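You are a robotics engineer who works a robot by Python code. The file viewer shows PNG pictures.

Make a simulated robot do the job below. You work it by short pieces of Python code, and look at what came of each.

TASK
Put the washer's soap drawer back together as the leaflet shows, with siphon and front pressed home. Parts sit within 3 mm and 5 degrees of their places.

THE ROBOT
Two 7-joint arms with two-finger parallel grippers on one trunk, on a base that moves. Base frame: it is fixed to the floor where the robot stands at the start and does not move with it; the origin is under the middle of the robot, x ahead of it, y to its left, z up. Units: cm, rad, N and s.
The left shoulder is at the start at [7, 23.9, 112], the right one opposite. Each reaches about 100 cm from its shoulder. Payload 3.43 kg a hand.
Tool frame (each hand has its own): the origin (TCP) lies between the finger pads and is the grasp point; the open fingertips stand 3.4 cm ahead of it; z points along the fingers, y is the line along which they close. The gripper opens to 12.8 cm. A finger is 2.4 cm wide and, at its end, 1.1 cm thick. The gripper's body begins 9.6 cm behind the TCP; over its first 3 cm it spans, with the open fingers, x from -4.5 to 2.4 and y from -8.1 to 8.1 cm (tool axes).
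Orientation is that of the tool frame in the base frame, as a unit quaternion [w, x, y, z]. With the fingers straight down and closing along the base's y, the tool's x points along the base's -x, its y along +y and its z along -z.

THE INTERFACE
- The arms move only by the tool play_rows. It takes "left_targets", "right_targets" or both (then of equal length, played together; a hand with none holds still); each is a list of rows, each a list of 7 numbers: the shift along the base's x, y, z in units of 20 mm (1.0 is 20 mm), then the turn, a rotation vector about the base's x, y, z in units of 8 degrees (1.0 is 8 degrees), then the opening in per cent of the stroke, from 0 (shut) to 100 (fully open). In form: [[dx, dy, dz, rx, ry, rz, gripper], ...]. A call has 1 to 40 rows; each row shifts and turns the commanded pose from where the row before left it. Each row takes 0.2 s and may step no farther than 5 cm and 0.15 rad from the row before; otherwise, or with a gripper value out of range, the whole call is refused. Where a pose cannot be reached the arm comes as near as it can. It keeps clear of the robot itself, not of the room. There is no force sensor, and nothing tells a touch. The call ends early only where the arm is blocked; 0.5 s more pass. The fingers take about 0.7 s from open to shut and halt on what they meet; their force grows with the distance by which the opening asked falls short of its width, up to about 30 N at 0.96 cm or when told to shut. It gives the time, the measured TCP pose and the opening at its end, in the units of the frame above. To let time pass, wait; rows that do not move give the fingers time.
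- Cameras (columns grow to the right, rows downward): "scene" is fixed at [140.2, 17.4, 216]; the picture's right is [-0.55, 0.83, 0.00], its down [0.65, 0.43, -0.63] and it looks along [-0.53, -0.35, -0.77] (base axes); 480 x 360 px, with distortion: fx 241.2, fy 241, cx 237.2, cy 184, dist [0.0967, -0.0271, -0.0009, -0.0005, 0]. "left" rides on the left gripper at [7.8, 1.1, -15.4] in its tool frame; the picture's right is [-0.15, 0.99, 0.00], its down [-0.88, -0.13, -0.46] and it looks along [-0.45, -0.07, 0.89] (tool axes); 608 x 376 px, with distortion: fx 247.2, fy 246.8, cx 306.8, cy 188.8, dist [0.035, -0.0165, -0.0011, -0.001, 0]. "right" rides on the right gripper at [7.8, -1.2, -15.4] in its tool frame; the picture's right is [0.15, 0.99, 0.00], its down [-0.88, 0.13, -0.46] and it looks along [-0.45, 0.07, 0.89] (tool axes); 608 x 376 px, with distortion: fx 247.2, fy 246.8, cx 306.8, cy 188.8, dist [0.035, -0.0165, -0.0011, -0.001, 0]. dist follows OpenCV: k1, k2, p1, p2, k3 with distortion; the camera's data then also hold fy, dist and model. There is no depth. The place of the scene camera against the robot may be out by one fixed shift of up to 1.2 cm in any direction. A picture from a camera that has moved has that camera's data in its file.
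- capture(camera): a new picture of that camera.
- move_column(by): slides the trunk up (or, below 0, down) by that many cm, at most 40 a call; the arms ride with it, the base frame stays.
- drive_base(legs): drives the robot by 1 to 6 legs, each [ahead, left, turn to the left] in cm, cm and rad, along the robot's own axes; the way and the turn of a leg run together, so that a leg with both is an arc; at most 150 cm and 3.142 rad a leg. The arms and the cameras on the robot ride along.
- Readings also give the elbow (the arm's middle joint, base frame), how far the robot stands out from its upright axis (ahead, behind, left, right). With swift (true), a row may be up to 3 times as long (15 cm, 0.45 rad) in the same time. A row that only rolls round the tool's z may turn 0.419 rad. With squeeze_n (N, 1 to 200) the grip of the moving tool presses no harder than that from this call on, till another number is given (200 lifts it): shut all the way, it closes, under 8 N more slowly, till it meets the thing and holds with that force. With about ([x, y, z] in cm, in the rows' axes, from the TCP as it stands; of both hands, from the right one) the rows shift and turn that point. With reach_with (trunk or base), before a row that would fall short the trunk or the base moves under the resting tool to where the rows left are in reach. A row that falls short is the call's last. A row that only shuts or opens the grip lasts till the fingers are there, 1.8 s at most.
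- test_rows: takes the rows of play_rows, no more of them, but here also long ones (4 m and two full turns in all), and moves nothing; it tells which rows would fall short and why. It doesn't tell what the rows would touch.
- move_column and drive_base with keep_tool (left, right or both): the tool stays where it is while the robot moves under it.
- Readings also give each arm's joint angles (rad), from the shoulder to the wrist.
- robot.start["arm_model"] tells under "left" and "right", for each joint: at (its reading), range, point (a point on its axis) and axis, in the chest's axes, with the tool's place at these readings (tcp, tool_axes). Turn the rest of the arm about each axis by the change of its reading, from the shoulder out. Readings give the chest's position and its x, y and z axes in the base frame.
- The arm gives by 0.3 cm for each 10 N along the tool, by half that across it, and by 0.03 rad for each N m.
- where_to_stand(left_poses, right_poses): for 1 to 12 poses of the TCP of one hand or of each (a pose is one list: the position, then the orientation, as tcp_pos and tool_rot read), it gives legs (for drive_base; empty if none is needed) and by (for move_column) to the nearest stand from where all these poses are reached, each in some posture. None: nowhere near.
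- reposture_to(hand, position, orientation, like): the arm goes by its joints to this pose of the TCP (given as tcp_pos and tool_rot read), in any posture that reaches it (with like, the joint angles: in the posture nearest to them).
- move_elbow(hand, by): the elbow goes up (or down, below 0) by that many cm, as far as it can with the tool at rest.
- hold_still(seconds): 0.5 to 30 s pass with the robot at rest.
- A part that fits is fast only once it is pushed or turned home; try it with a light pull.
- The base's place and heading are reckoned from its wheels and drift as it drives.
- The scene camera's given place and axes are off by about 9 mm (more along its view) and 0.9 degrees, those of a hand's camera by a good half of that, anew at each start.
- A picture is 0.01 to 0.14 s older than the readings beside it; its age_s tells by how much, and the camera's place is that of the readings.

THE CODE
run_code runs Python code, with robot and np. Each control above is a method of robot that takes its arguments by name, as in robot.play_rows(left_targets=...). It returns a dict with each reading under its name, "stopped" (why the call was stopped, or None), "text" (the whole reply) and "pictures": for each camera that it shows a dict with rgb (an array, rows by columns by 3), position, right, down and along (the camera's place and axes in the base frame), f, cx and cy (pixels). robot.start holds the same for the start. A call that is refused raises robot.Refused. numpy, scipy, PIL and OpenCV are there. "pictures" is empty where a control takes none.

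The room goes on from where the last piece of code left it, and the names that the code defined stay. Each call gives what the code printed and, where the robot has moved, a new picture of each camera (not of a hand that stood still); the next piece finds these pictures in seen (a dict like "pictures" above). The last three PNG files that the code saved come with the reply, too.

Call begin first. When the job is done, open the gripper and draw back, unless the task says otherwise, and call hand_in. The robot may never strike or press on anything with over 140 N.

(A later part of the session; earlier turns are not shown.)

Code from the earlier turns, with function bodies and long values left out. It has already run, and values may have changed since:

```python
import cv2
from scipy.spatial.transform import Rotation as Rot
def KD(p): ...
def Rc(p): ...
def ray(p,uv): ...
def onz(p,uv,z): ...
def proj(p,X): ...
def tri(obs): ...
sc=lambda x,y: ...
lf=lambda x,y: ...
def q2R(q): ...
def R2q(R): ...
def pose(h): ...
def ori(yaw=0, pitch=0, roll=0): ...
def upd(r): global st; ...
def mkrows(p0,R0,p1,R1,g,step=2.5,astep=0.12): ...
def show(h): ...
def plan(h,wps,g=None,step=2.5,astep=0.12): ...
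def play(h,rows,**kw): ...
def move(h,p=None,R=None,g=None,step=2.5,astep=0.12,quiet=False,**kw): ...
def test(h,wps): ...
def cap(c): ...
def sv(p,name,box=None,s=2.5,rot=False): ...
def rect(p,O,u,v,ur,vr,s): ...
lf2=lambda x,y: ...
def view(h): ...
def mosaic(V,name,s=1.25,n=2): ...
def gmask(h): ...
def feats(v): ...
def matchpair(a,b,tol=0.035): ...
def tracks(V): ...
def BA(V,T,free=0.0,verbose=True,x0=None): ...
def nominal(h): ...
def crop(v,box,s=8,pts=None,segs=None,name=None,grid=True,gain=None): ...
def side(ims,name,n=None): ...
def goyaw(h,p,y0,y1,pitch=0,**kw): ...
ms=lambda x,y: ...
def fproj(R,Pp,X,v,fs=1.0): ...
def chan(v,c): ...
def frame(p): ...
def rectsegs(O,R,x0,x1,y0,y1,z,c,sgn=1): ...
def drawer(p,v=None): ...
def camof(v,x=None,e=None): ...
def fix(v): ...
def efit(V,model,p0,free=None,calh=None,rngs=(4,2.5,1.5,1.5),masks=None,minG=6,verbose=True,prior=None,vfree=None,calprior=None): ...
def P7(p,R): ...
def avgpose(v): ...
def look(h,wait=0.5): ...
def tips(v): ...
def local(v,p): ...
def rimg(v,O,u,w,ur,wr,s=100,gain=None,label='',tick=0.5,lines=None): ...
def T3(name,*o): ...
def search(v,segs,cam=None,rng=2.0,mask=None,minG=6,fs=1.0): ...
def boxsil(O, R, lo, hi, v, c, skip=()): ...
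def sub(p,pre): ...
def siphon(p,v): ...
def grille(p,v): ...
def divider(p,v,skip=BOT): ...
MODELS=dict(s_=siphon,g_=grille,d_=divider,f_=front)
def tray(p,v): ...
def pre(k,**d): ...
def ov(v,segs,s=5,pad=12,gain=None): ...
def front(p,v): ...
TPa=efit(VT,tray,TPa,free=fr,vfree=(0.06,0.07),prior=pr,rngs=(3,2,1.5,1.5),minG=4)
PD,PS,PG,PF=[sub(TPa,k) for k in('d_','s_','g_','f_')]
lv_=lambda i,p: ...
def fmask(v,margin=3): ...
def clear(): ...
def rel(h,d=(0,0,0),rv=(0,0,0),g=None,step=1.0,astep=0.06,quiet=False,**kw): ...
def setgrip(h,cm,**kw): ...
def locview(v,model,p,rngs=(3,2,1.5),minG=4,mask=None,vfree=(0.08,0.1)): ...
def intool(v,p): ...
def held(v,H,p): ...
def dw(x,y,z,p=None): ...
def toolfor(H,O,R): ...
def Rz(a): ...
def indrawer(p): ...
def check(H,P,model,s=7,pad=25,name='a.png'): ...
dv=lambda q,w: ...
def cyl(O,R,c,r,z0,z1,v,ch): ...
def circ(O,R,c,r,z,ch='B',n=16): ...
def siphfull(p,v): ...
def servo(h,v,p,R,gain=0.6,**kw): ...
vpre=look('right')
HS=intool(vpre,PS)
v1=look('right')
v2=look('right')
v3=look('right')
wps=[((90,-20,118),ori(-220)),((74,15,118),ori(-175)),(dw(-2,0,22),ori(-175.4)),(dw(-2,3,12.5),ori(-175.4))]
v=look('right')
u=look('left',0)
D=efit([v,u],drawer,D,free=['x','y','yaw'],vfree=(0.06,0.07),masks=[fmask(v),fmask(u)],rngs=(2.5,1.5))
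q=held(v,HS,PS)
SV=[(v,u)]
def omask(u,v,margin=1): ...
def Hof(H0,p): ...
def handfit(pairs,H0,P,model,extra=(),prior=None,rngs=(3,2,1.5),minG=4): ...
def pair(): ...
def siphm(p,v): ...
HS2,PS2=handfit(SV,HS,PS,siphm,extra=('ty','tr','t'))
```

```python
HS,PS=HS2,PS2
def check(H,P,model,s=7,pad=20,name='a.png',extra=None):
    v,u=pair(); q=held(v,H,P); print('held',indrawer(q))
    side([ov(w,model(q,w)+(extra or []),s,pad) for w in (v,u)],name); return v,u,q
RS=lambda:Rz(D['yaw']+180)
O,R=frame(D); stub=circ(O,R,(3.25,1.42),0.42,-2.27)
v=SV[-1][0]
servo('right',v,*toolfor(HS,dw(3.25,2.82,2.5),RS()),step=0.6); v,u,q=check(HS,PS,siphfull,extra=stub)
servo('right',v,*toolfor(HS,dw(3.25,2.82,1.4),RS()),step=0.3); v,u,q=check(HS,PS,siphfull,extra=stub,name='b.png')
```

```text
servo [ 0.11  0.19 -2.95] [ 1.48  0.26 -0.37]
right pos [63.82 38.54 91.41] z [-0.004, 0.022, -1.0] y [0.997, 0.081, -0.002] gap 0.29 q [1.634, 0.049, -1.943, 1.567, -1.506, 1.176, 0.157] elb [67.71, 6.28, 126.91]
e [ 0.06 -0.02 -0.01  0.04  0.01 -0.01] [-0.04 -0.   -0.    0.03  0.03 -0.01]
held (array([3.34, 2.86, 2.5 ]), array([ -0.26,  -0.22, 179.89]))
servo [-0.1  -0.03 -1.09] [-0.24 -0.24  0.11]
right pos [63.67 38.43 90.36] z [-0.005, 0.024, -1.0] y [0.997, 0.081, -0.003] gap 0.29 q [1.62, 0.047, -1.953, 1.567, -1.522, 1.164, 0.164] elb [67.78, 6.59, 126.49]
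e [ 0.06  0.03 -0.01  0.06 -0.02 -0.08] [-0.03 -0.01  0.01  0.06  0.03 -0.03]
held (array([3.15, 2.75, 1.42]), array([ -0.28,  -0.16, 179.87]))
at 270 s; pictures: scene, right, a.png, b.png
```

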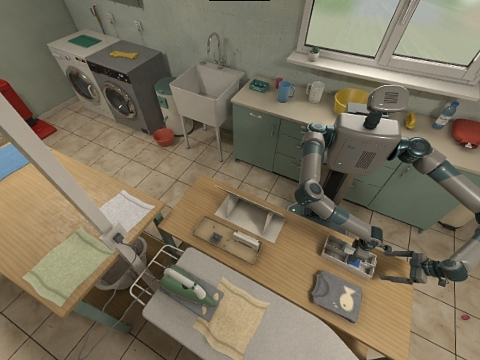

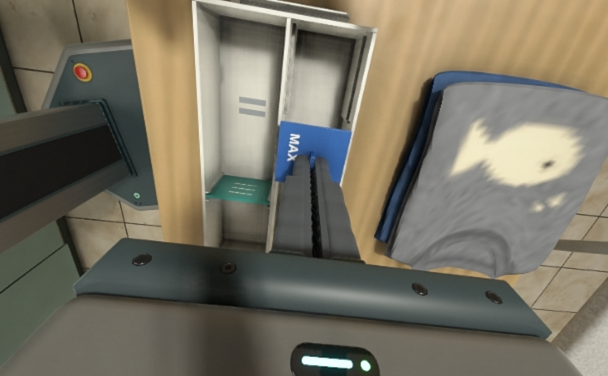

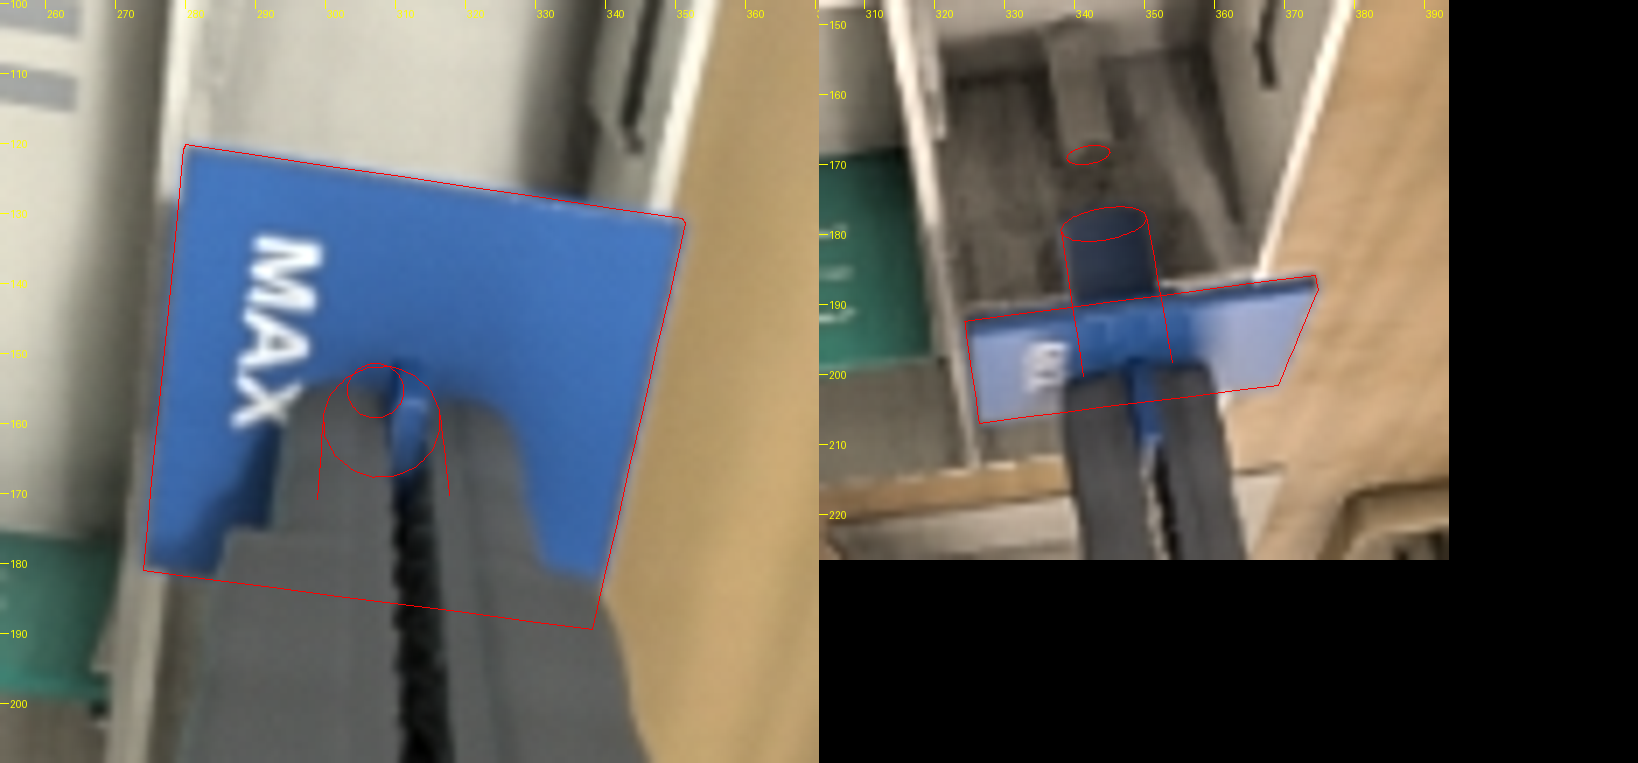

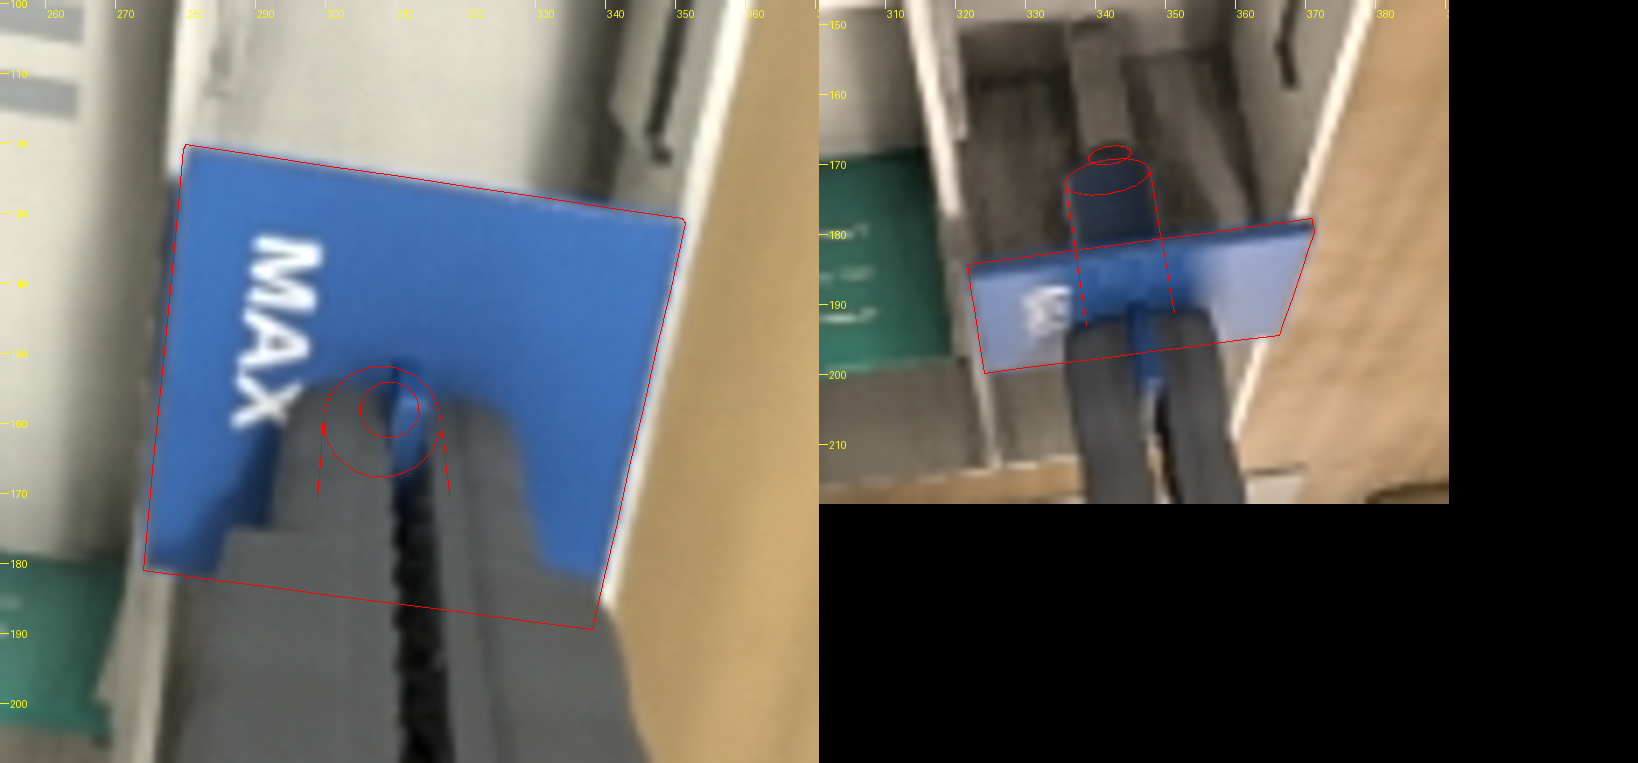

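```python
def nudge(q,tx,ty,dz,gain=0.55,rot=(0,0,0),**kw):
    p,a=indrawer(q); O,R=frame(D); d=R@np.array([(tx-p[0])*gain,(ty-p[1])*gain,dz]); print('nudge',d); return rel('right',d,np.radians(R@np.array(rot,float)),quiet=True,**kw)
nudge(q,3.25,2.82,-0.15,step=0.2); v,u,q=check(HS,PS,siphfull,extra=stub)
nudge(q,3.25,2.82,-0.75,step=0.15); v,u,q=check(HS,PS,siphfull,extra=stub,name='b.png')
```

```text
nudge [ 0.05  0.04 -0.15]
e [ 0.07  0.05  0.05  0.07 -0.   -0.01] [-0.03 -0.01  0.02  0.08  0.03 -0.03]
held (array([3.19, 2.81, 1.3 ]), array([ -0.28,  -0.25, 179.87]))
nudge [ 0.03  0.01 -0.75]
e [ 0.04 -0.08  0.06 -0.03  0.06 -0.  ] [-0.03 -0.02  0.01  0.07  0.04 -0.02]
held (array([3.32, 2.72, 0.63]), array([ -0.2 ,  -0.28, 179.94]))
at 273 s; pictures: scene, right, a.png, b.png
```

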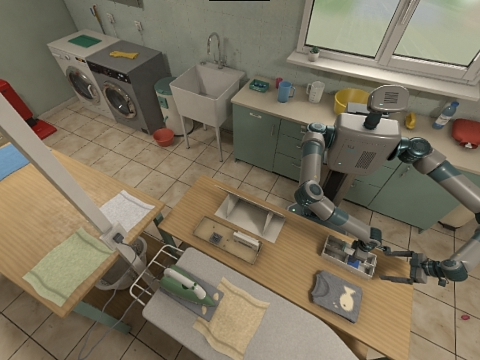

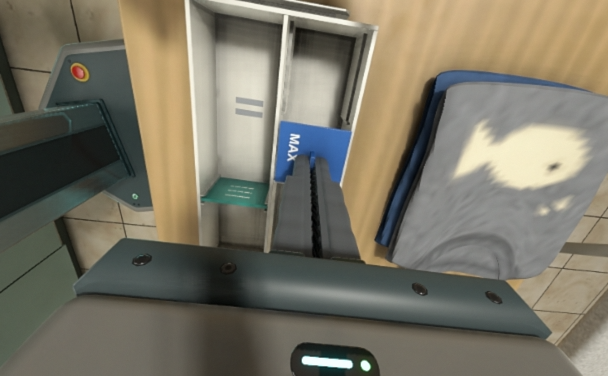

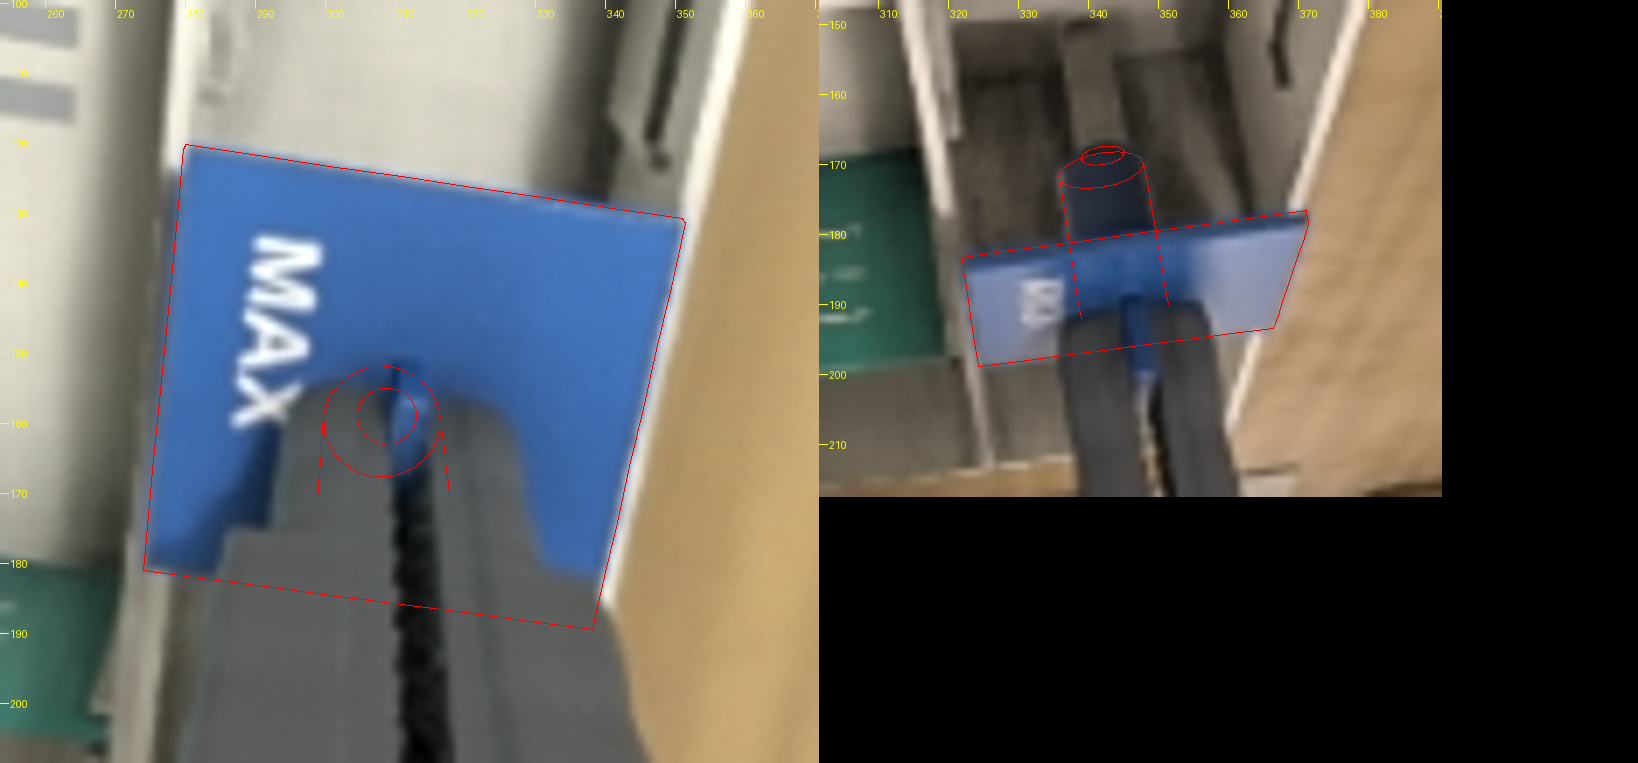

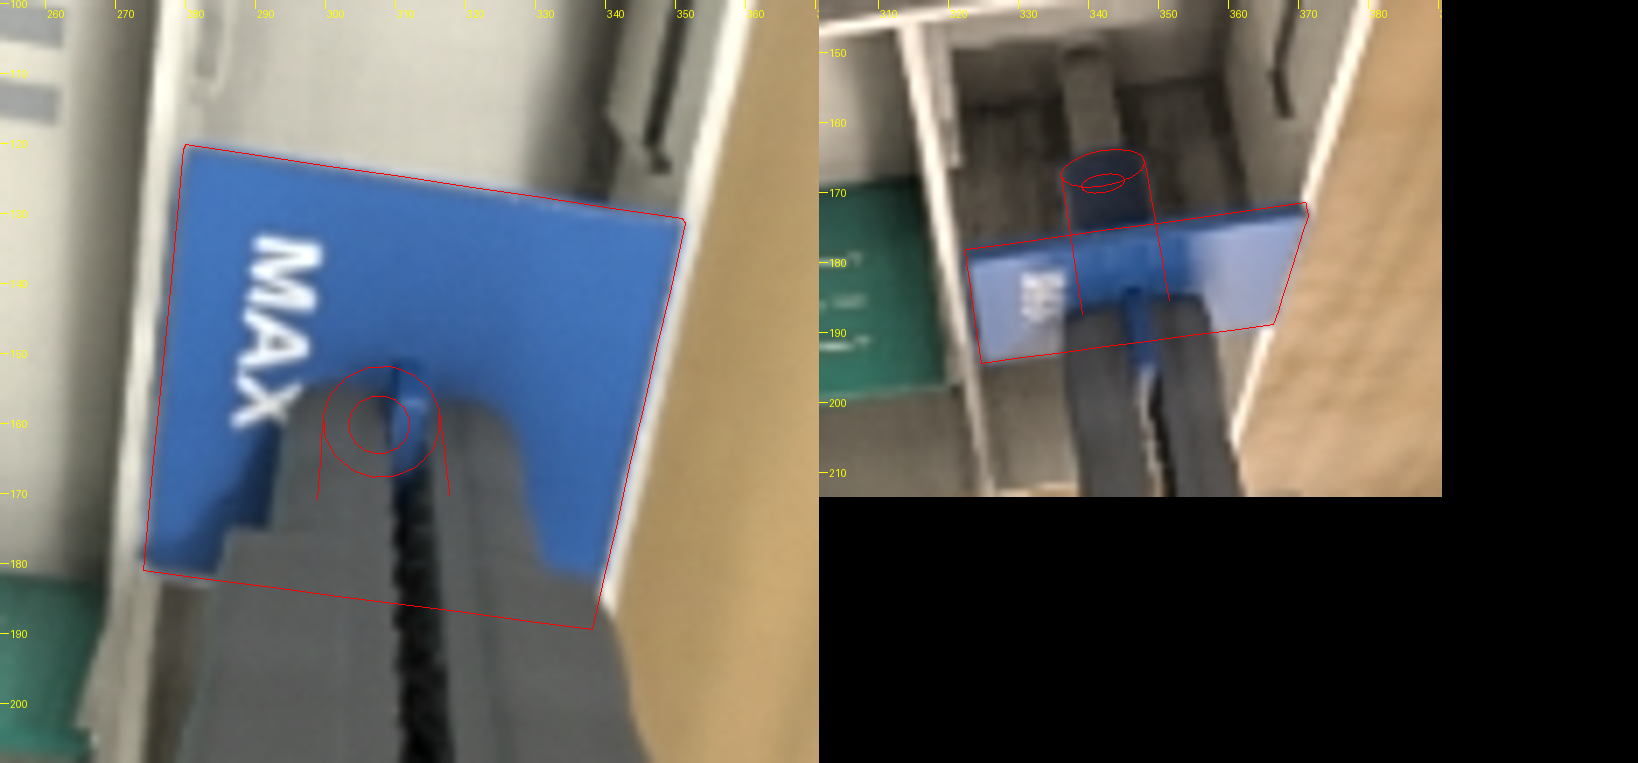

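```python
nudge(q,3.25,2.82,-0.9,step=0.15); v,u,q=check(HS,PS,siphfull,extra=stub)
if indrawer(q)[0][2]<-0.1:
    nudge(q,3.25,2.82,-1.0,step=0.15); v,u,q=check(HS,PS,siphfull,extra=stub,name='b.png')
```

```text
nudge [-0.04  0.05 -0.9 ]
e [ 0.14 -0.02  0.03  0.    0.02 -0.03] [-0.02 -0.05  0.01  0.06  0.02 -0.05]
held (array([ 3.26,  2.8 , -0.3 ]), array([ -0.17,  -0.18, 179.88]))
nudge [-0.    0.01 -1.  ]
e [ 0.07 -0.08 -0.01 -0.04  0.02 -0.13] [ 0.01 -0.08  0.01  0.06  0.   -0.07]
held (array([ 3.27,  2.77, -1.32]), array([ -0.21,  -0.27, 179.83]))
at 278 s; pictures: scene, right, a.png, b.png
```

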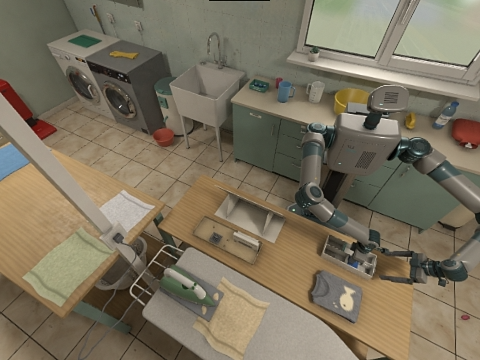

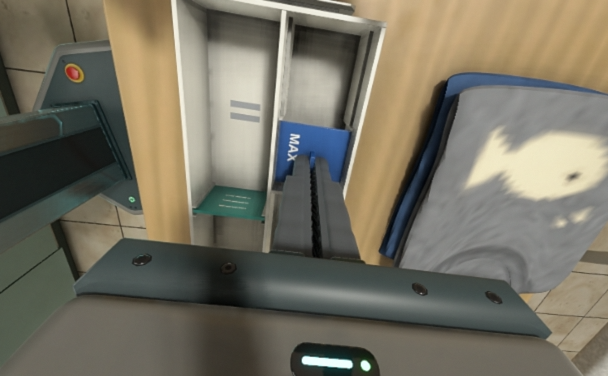

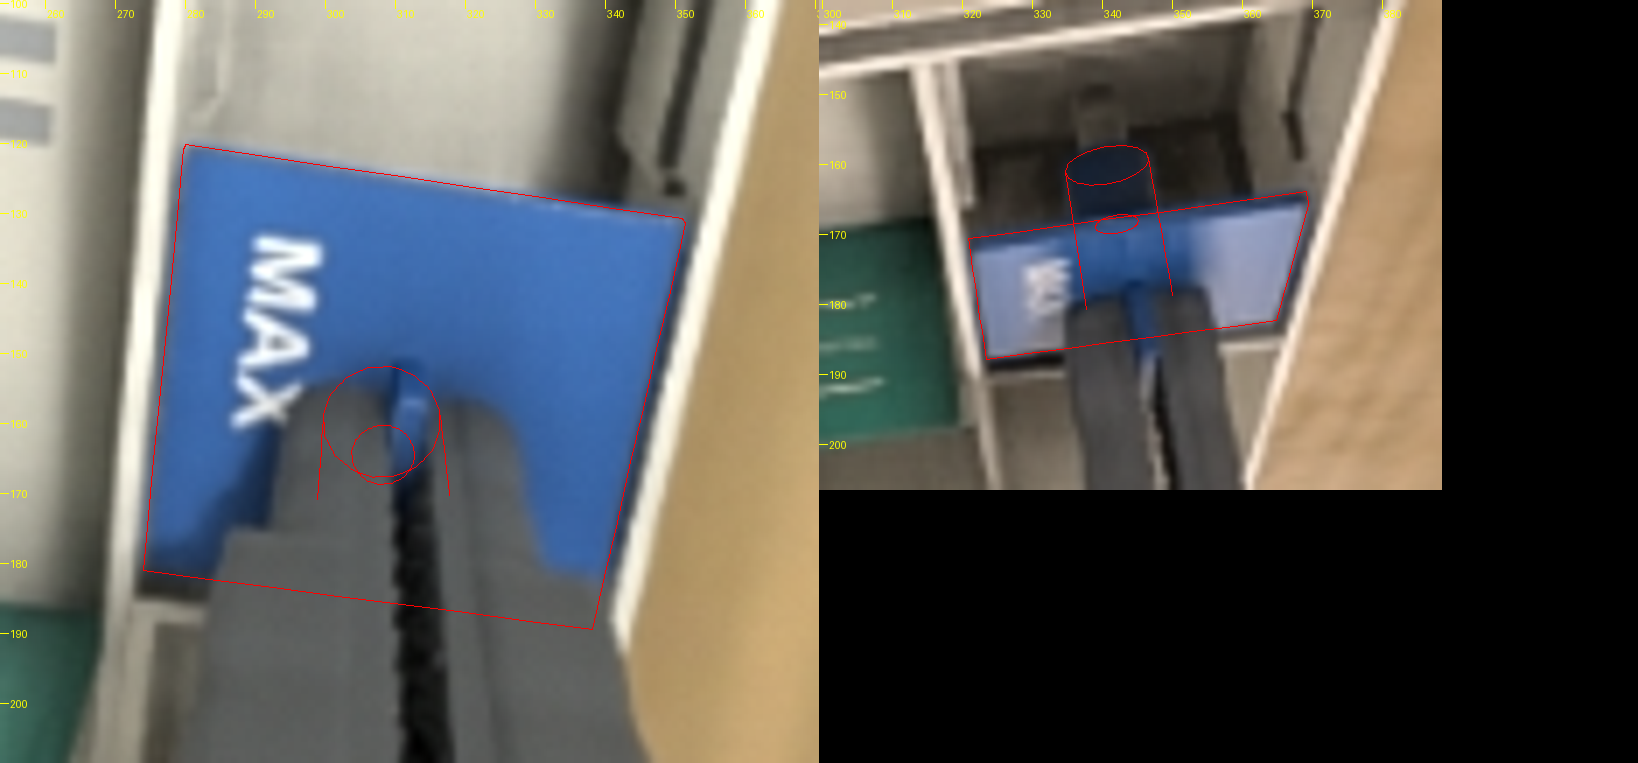

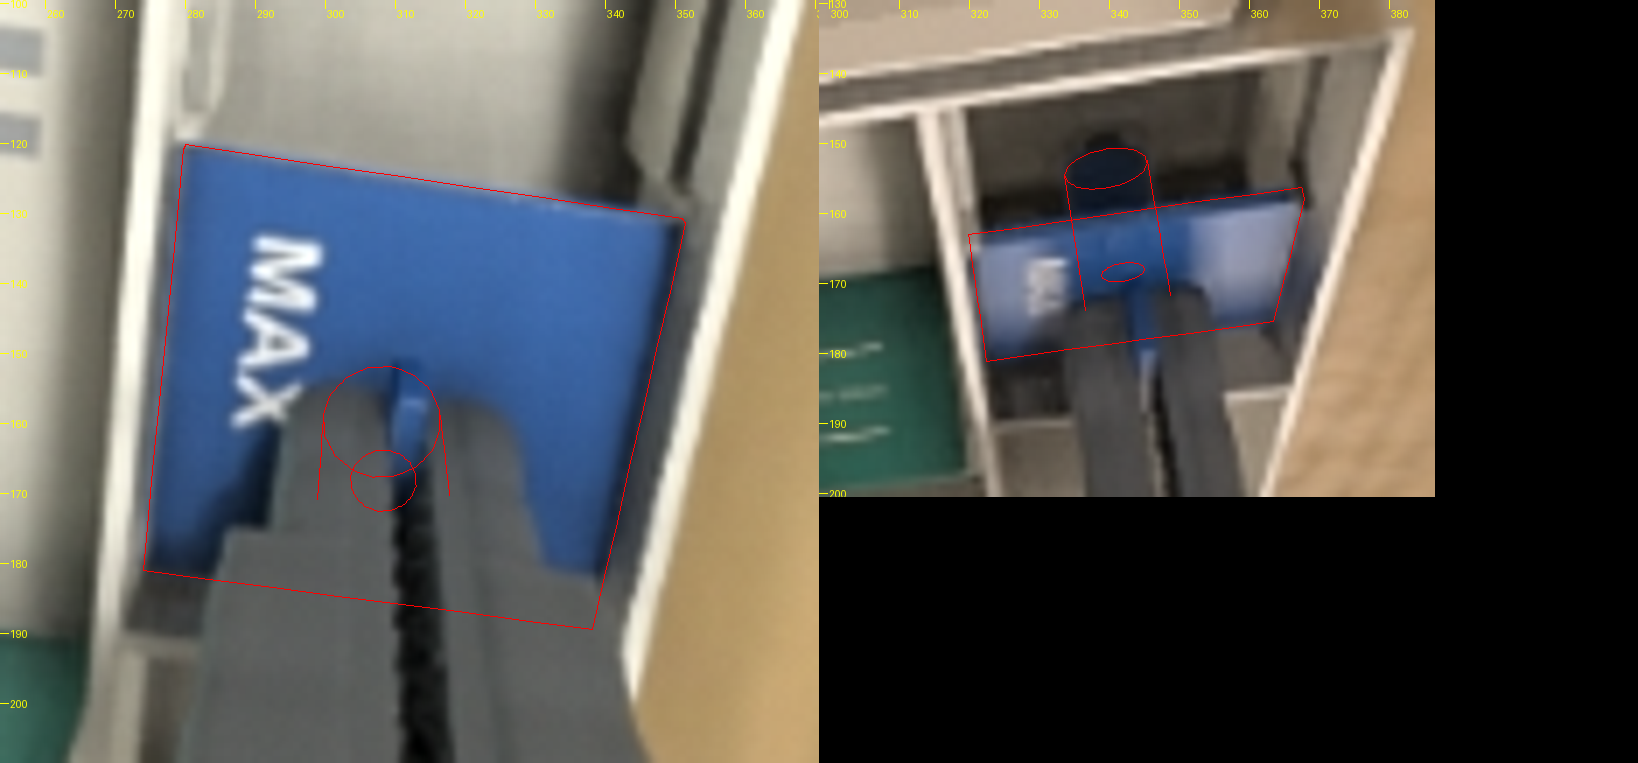

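```python
zc=indrawer(q)[0][2]
for k in range(5):
    r=rel('right',(0,0,-0.3),step=0.15,quiet=True); zc-=0.3
    v,u,q=check(HS,PS,siphfull); z=indrawer(q)[0][2]; print('zc',round(zc,2),'z',round(z,2),'F',round((z-zc)/0.03,1),'gap',v['gap'])
    if r['stopped'] or z-zc>0.85: break
```

```text
e [ 0.09 -0.09  0.   -0.02  0.01 -0.12] [ 0.06 -0.09  0.01  0.04 -0.02 -0.1 ]
held (array([ 3.26,  2.76, -1.61]), array([ -0.16,  -0.13, 179.8 ]))
zc -1.62 z -1.61 F 0.3 gap 0.29
e [ 0.11 -0.1   0.01 -0.03  0.01 -0.12] [ 0.08 -0.1   0.02  0.05 -0.03 -0.11]
held (array([ 3.26,  2.76, -1.61]), array([ -0.14,  -0.01, 179.8 ]))
zc -1.92 z -1.61 F 10.4 gap 0.29
e [ 0.13 -0.13  0.01 -0.03 -0.01 -0.13] [ 0.02 -0.08  0.02  0.05  0.01 -0.14]
held (array([ 3.26,  2.76, -1.62]), array([ -0.09,   0.01, 179.82]))
zc -2.22 z -1.62 F 19.9 gap 0.29
e [ 0.12  0.08  0.01  0.03 -0.   -0.12] [ 0.1  -0.11  0.09  0.04 -0.03 -0.09]
held (array([ 3.26,  3.  , -1.62]), array([ -0.08,   0.03, 179.83]))
zc -2.52 z -1.62 F 29.9 gap 0.29
at 283 s; pictures: scene, right, a.png
```

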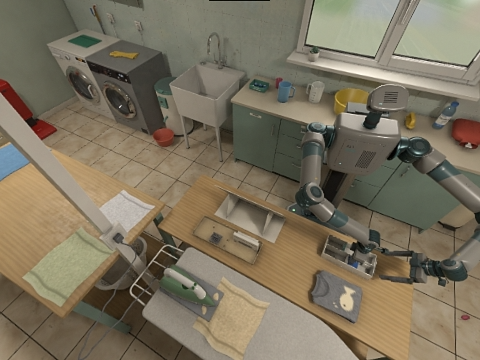

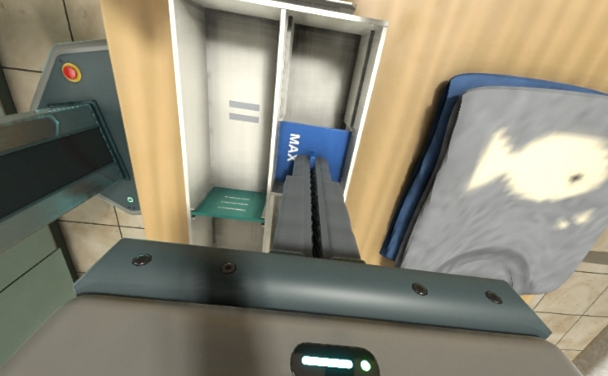

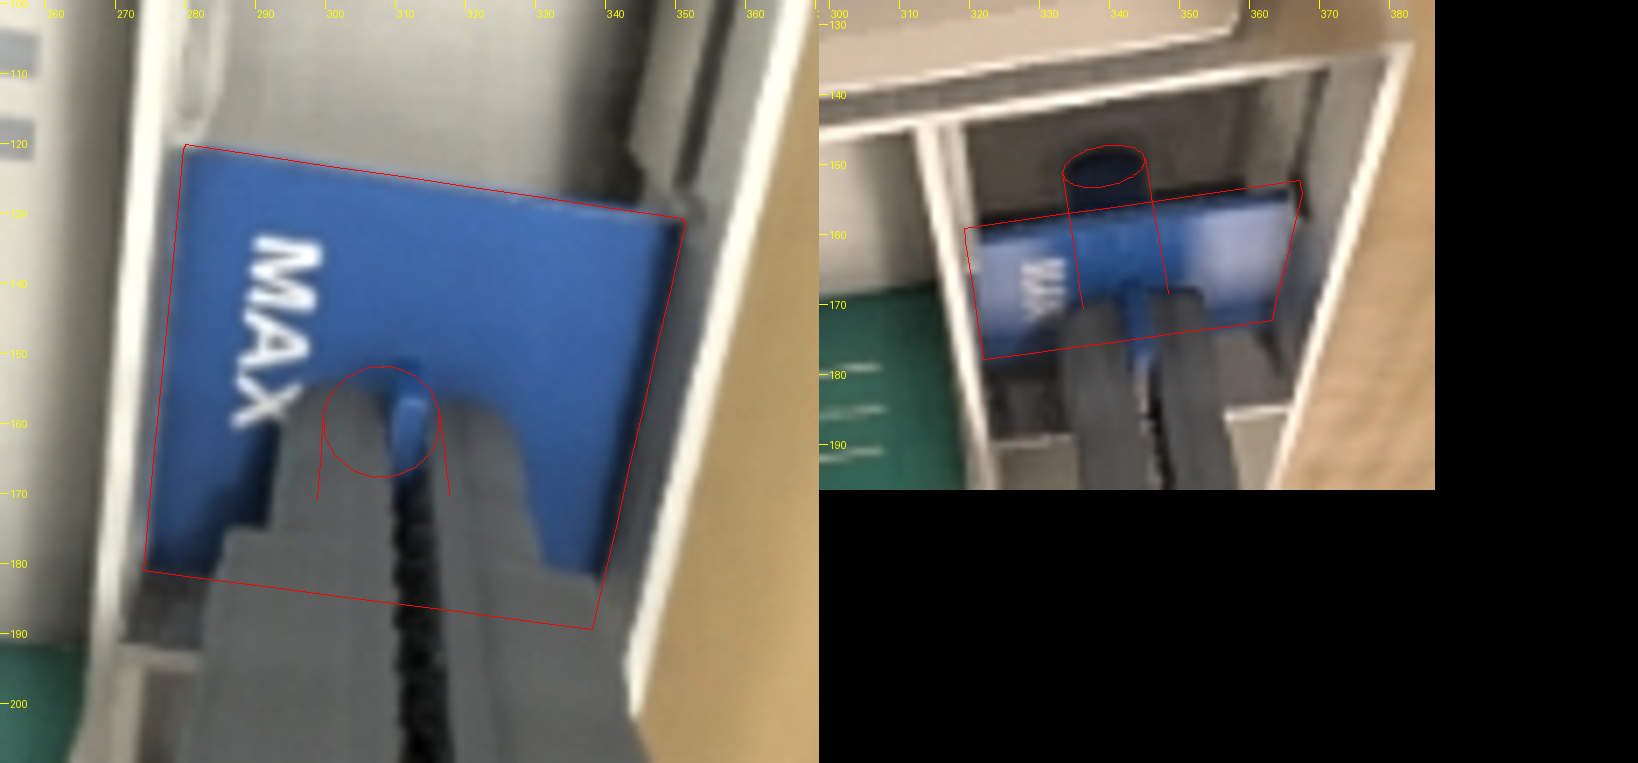

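```python
rel('right',(0,0,0.9),step=0.3,quiet=True); zc+=0.9
v0,u0,q=check(HS,PS,siphfull)
rel('right',(0,0,0.4),step=0.1,quiet=True); zc+=0.4
v,u=look('right'),look('left',0)
for w,m in((v,fmask(v)),(u,omask(u,v))):
    dd=efit([w],drawer,D,free=['x','y','z','yaw','rx','ry'],rngs=(4,3,2,1.5),masks=[m],minG=4)
    if w is v:
        O,R=frame(dd); print('siphon rel drawer',R.T@(frame(held(v,HS,PS))[0]-O))
side([crop(w,(230,75,400,230),4.5) for w in (u0,u)],'a.png')
side([crop(w,(160,0,400,240),3.2) for w in (v0,v)],'b.png')
```

```text
e [ 0.17 -0.1  -0.05 -0.   -0.02 -0.06] [ 0.15 -0.02  0.03  0.05 -0.02 -0.07]
held (array([ 3.26,  2.76, -1.61]), array([ -0.12,  -0.05, 179.84]))
x=60.535(0.008) y=36.523(0.005) z=85.680(0.022) yaw=4.960(0.052) rx=-0.178(0.156) ry=-0.543(0.157)
 n [204] mad [0.1]
siphon rel drawer [ 3.26  2.76 -1.65]
x=60.632(0.008) y=36.473(0.034) z=85.706(0.015) yaw=4.968(0.063) rx=-0.185(0.073) ry=-0.321(0.093)
 n [234] mad [0.14]
at 285 s; pictures: scene, a.png, b.png
```

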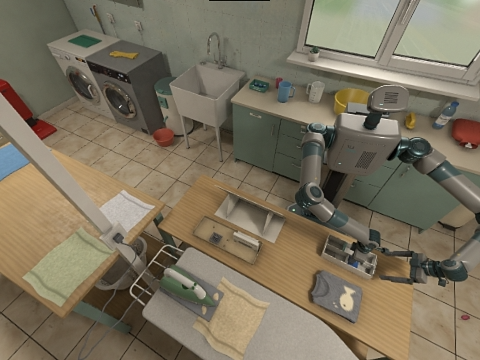

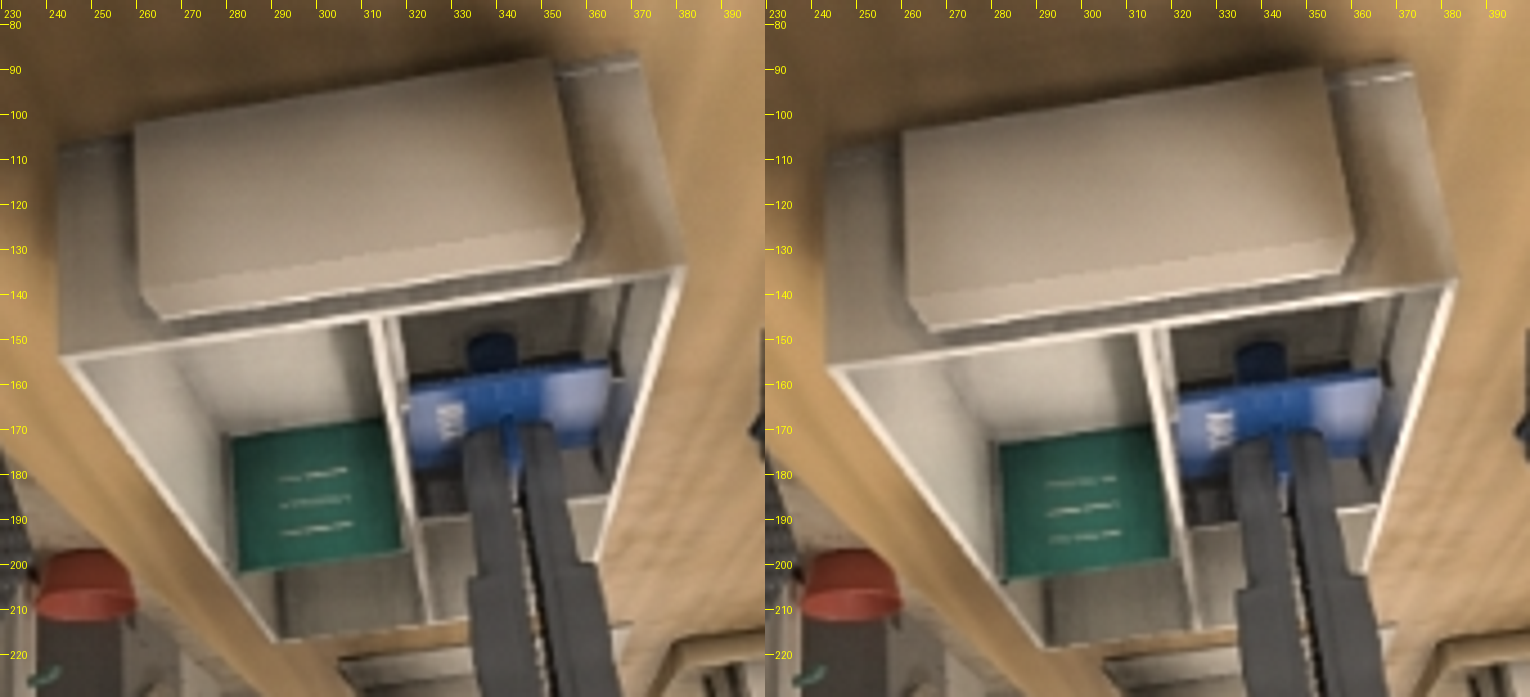

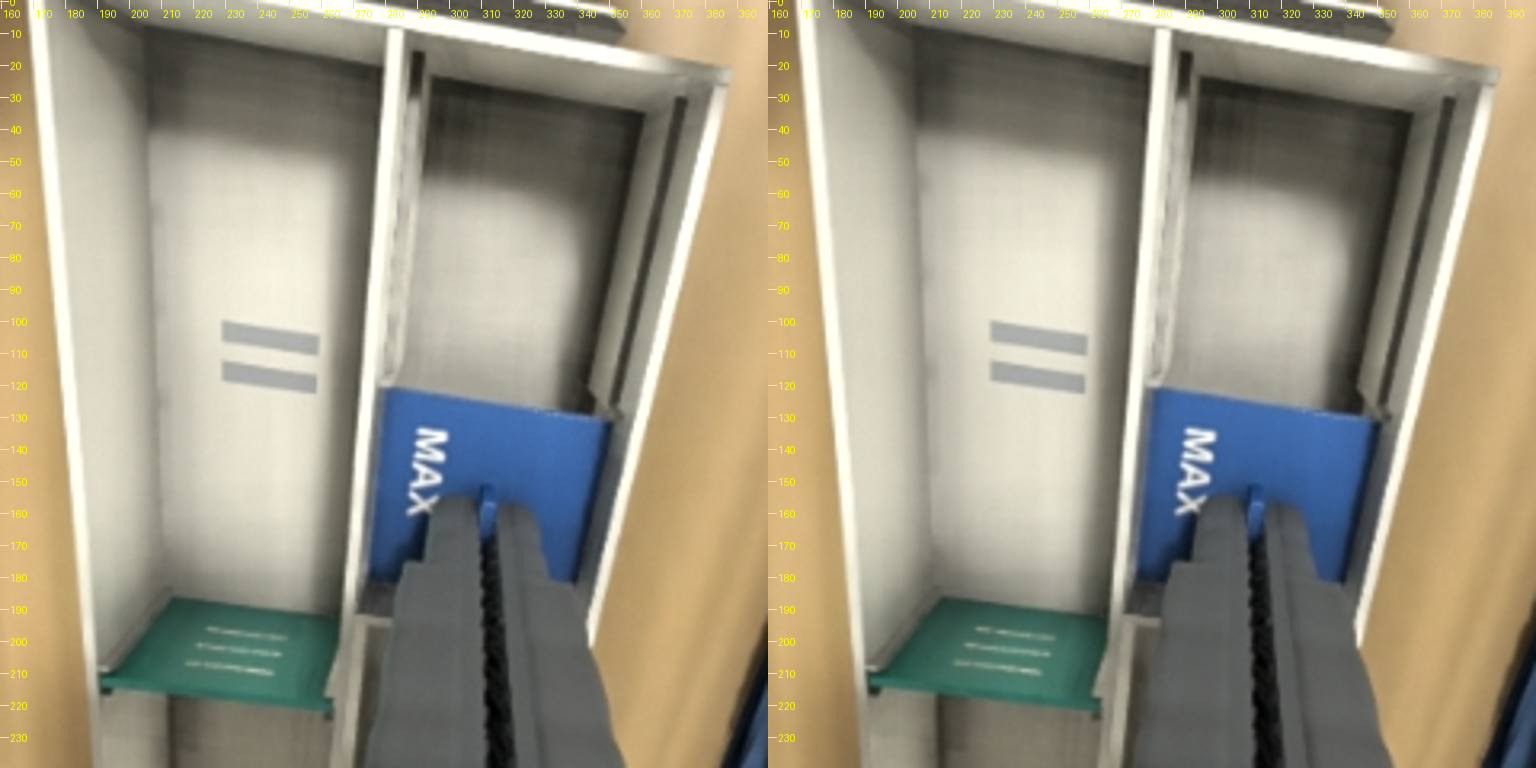

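```python
rel('right',(0,0,-0.42),step=0.1,quiet=True)
setgrip('right',1.8); rel('right',(0,0,3),step=0.7,quiet=True); rel('right',(0,0,5),step=1.5)
v=look('right'); u=look('left',0)
D=efit([v,u],drawer,D,free=['x','y','yaw'],vfree=(0.06,0.07),masks=[fmask(v),omask(u,v)],rngs=(2.5,1.5))
o=dw(3.25,2.8,-1.61); qs=dict(PS,x=o[0],y=o[1],z=o[2],yaw=D['yaw']+180,rx=0,ry=0)
side([ov(w,siphon(qs,w),7,20) for w in (v,u)],'a.png')
del MODELS['s_']
G=frame(PG)[0]
wps=[(dw(0,-4,22),ori(-85)),((74,15,117),ori(-85)),((91,-18,117),ori(-83)),((G[0],G[1],112),ori(-83))]
test('right',wps+[(G+[0,0,3.4],ori(-83))])
play('right',plan('right',wps)); move('right',G+[0,0,12],ori(-83)); print(clear())
v=look('right'); locview(v,tray,TPa)
side([ov(v,grille(PG,v),8,25)],'b.png')
```

```text
gap 1.77
right pos [63.68 38.55 95.36] z [-0.001, 0.023, -1.0] y [0.997, 0.081, 0.001] gap 1.77 q [1.681, 0.063, -1.895, 1.597, -1.471, 1.229, 0.164] elb [67.93, 5.85, 129.34]
x=60.587(0.050) y=36.505(0.047) yaw=4.957(0.058)
 n [279, 294] mad [0.08, 0.16]
every row is in reach
right pos [ 93.2  -30.7   93.43] z [0.003, -0.003, -1.0] y [0.993, 0.119, 0.003] gap 1.77 q [1.602, 1.082, -1.913, 1.035, -1.396, 1.304, -1.449] elb [60.28, -35.06, 125.71]
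14.6

 n [70] mad [0.11]
 e [-0.05  0.04  0.06  0.06  0.02  0.03] TP [ 93.19 -30.71  93.44]
at 302 s; pictures: scene, right, a.png, b.png
```

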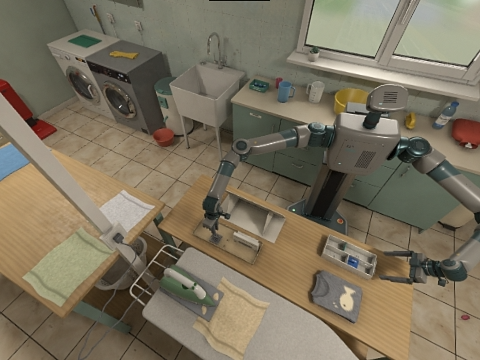

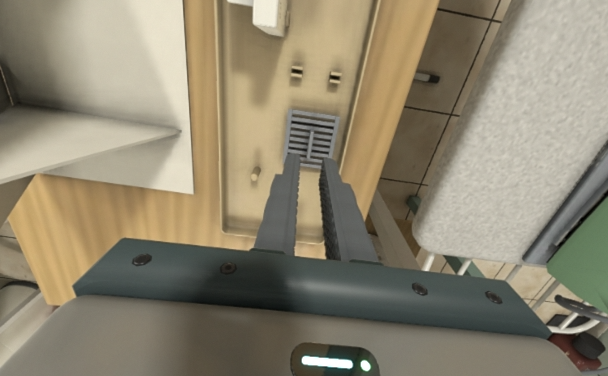

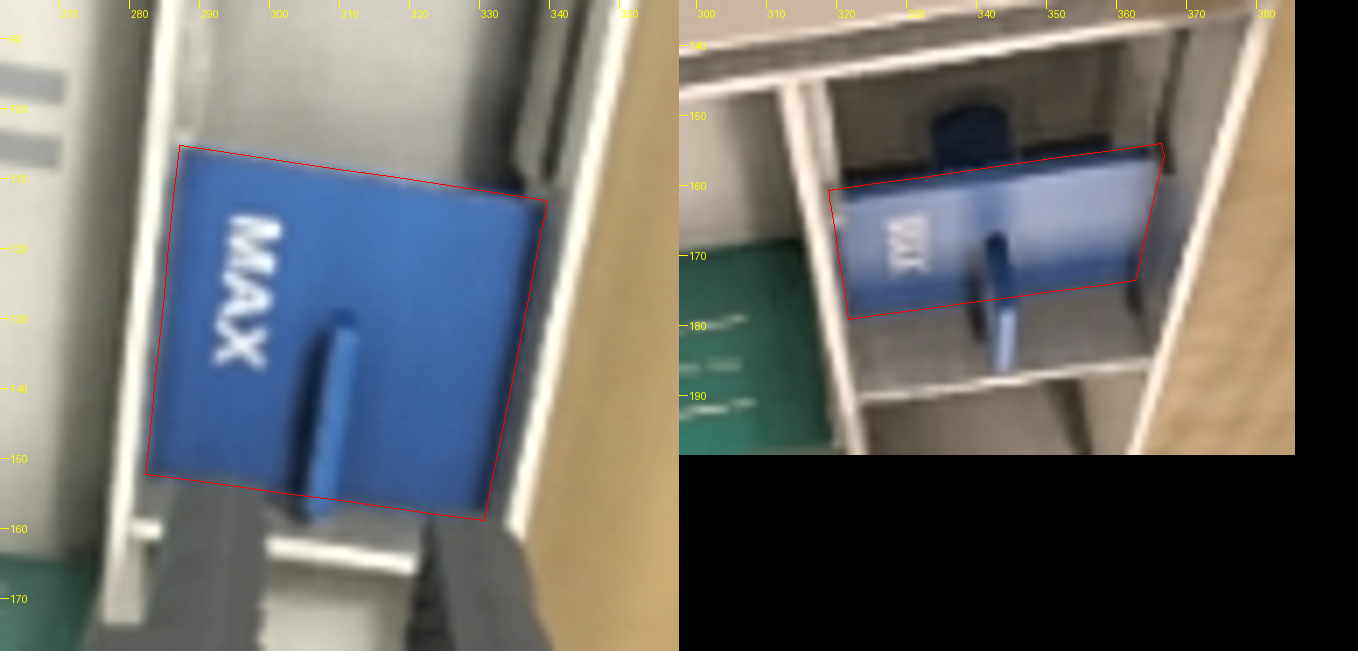

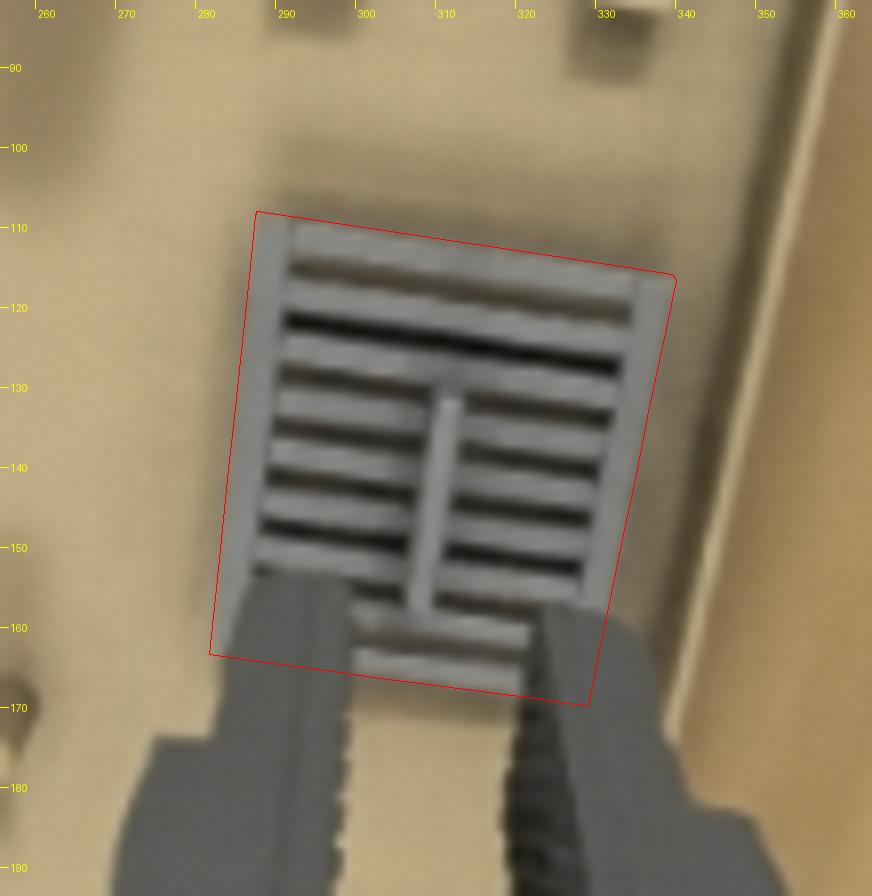

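```python
r=upd(robot.move_elbow(hand='right',by=5)); show('right'); print(clear())
v=look('right'); locview(v,tray,TPa)
servo('right',v,G+[0,0,5.8],ori(-83)); v=look('right'); locview(v,tray,TPa)
servo('right',v,G+[0,0,3.55],ori(-83),step=0.5); v=look('right'); locview(v,tray,TPa); print(clear(),G)
side([ov(v,grille(PG,v),8,25)],'a.png')
```

```text
right pos [ 93.24 -30.72  93.42] z [0.003, -0.003, -1.0] y [0.993, 0.119, 0.003] gap 1.77 q [1.833, 1.0, -2.416, 1.031, -1.096, 1.126, -1.511] elb [61.46, -33.76, 130.57]
16.6

 n [70] mad [0.08]
 e [-0.05  0.04  0.05  0.06  0.02  0.02] TP [ 93.2  -30.71  93.43]
servo [ 0.16 -0.15 -6.1 ] [0.09 0.13 0.26]
right pos [ 93.43 -31.05  87.43] z [0.003, 0.0, -1.0] y [0.993, 0.119, 0.003] gap 1.77 q [1.677, 1.004, -2.269, 0.974, -1.152, 1.11, -1.524] elb [62.21, -32.91, 124.9]

 n [59] mad [0.15]
 e [-0.01 -0.   -0.05  0.08  0.    0.1 ] TP [ 93.33 -30.99  87.36]
servo [ 0.03  0.13 -2.27] [-0.02  0.13  0.2 ]
right pos [ 93.39 -31.    85.04] z [0.0, 0.0, -1.0] y [0.993, 0.119, 0.0] gap 1.77 q [1.541, 1.007, -2.089, 0.929, -1.237, 1.131, -1.524] elb [62.08, -32.9, 122.38]

 n [55] mad [0.16]
 e [-0.02  0.06  0.05  0.05 -0.01  0.14] TP [ 93.37 -30.88  85.12]
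9.1 [ 93.36 -30.86  81.53]
at 309 s; pictures: scene, right, a.png
```

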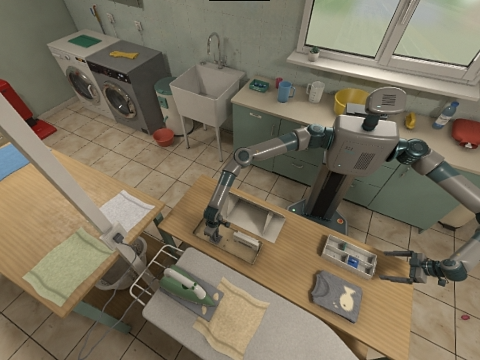

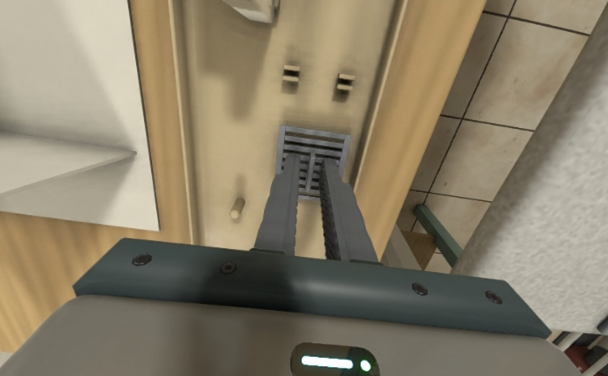

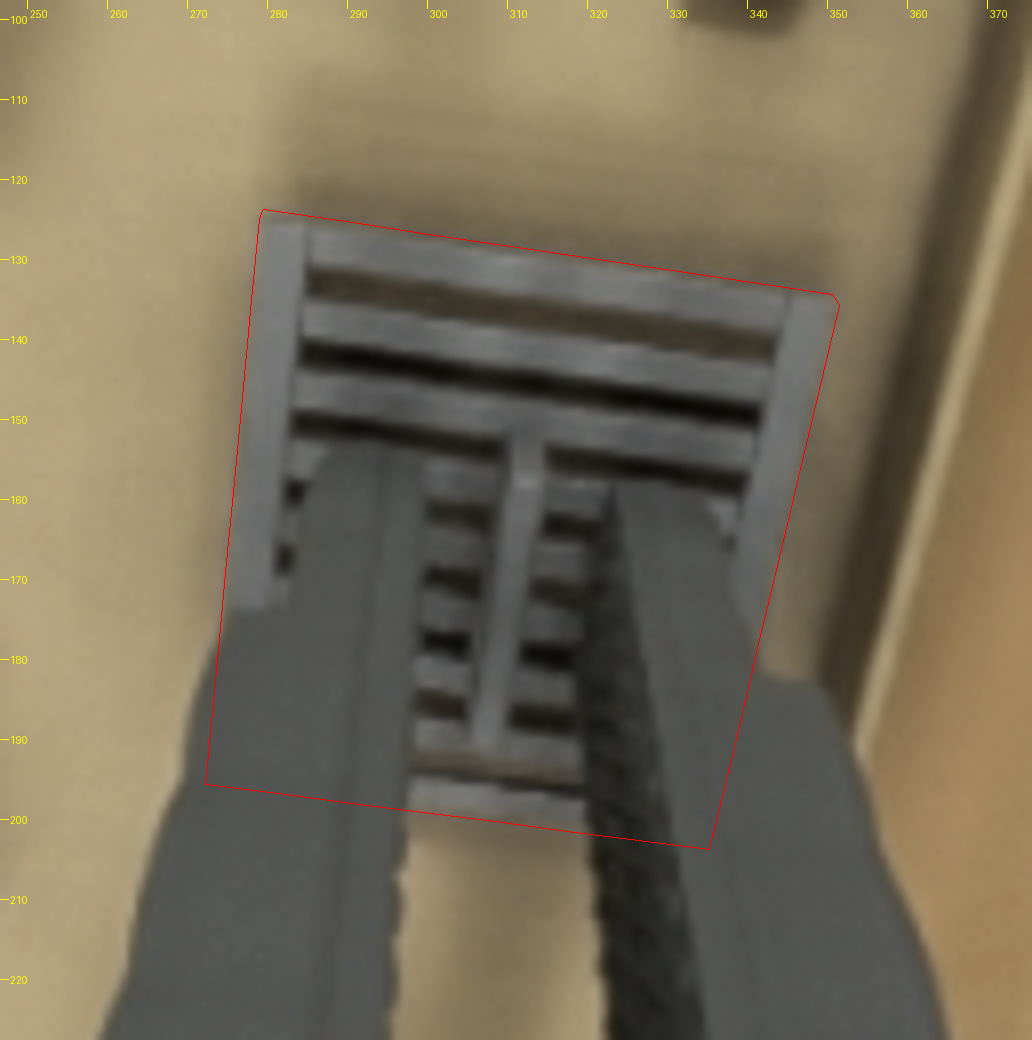

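```python
vpre=v; HG=intool(vpre,PG); print(HG)
setgrip('right',1.1); setgrip('right',0.65); setgrip('right',0)
v1=look('right'); rel('right',(0,0,1.5),step=0.3); v2=look('right'); rel('right',(0,0,4),step=1); v3=look('right')
side([ov(w,grille(held(w,HG,PG),w),5,14) for w in (v1,v2,v3)],'a.png')
```

```text
(array([ 0.02, -0.01,  3.59]), array([[ 0.,  1., -0.],
       [ 1., -0., -0.],
       [-0., -0., -1.]]))
gap 1.1
gap 0.58
gap 0.27
right pos [ 93.42 -30.96  86.65] z [-0.001, -0.001, -1.0] y [0.993, 0.12, -0.001] gap 0.27 q [1.573, 1.016, -2.087, 0.946, -1.25, 1.161, -1.515] elb [62.18, -33.43, 123.1]
right pos [ 93.35 -30.77  90.56] z [-0.004, -0.002, -1.0] y [0.993, 0.12, -0.004] gap 0.27 q [1.656, 1.042, -2.107, 0.997, -1.269, 1.213, -1.487] elb [61.31, -34.31, 125.42]
at 316 s; pictures: scene, right, a.png
```

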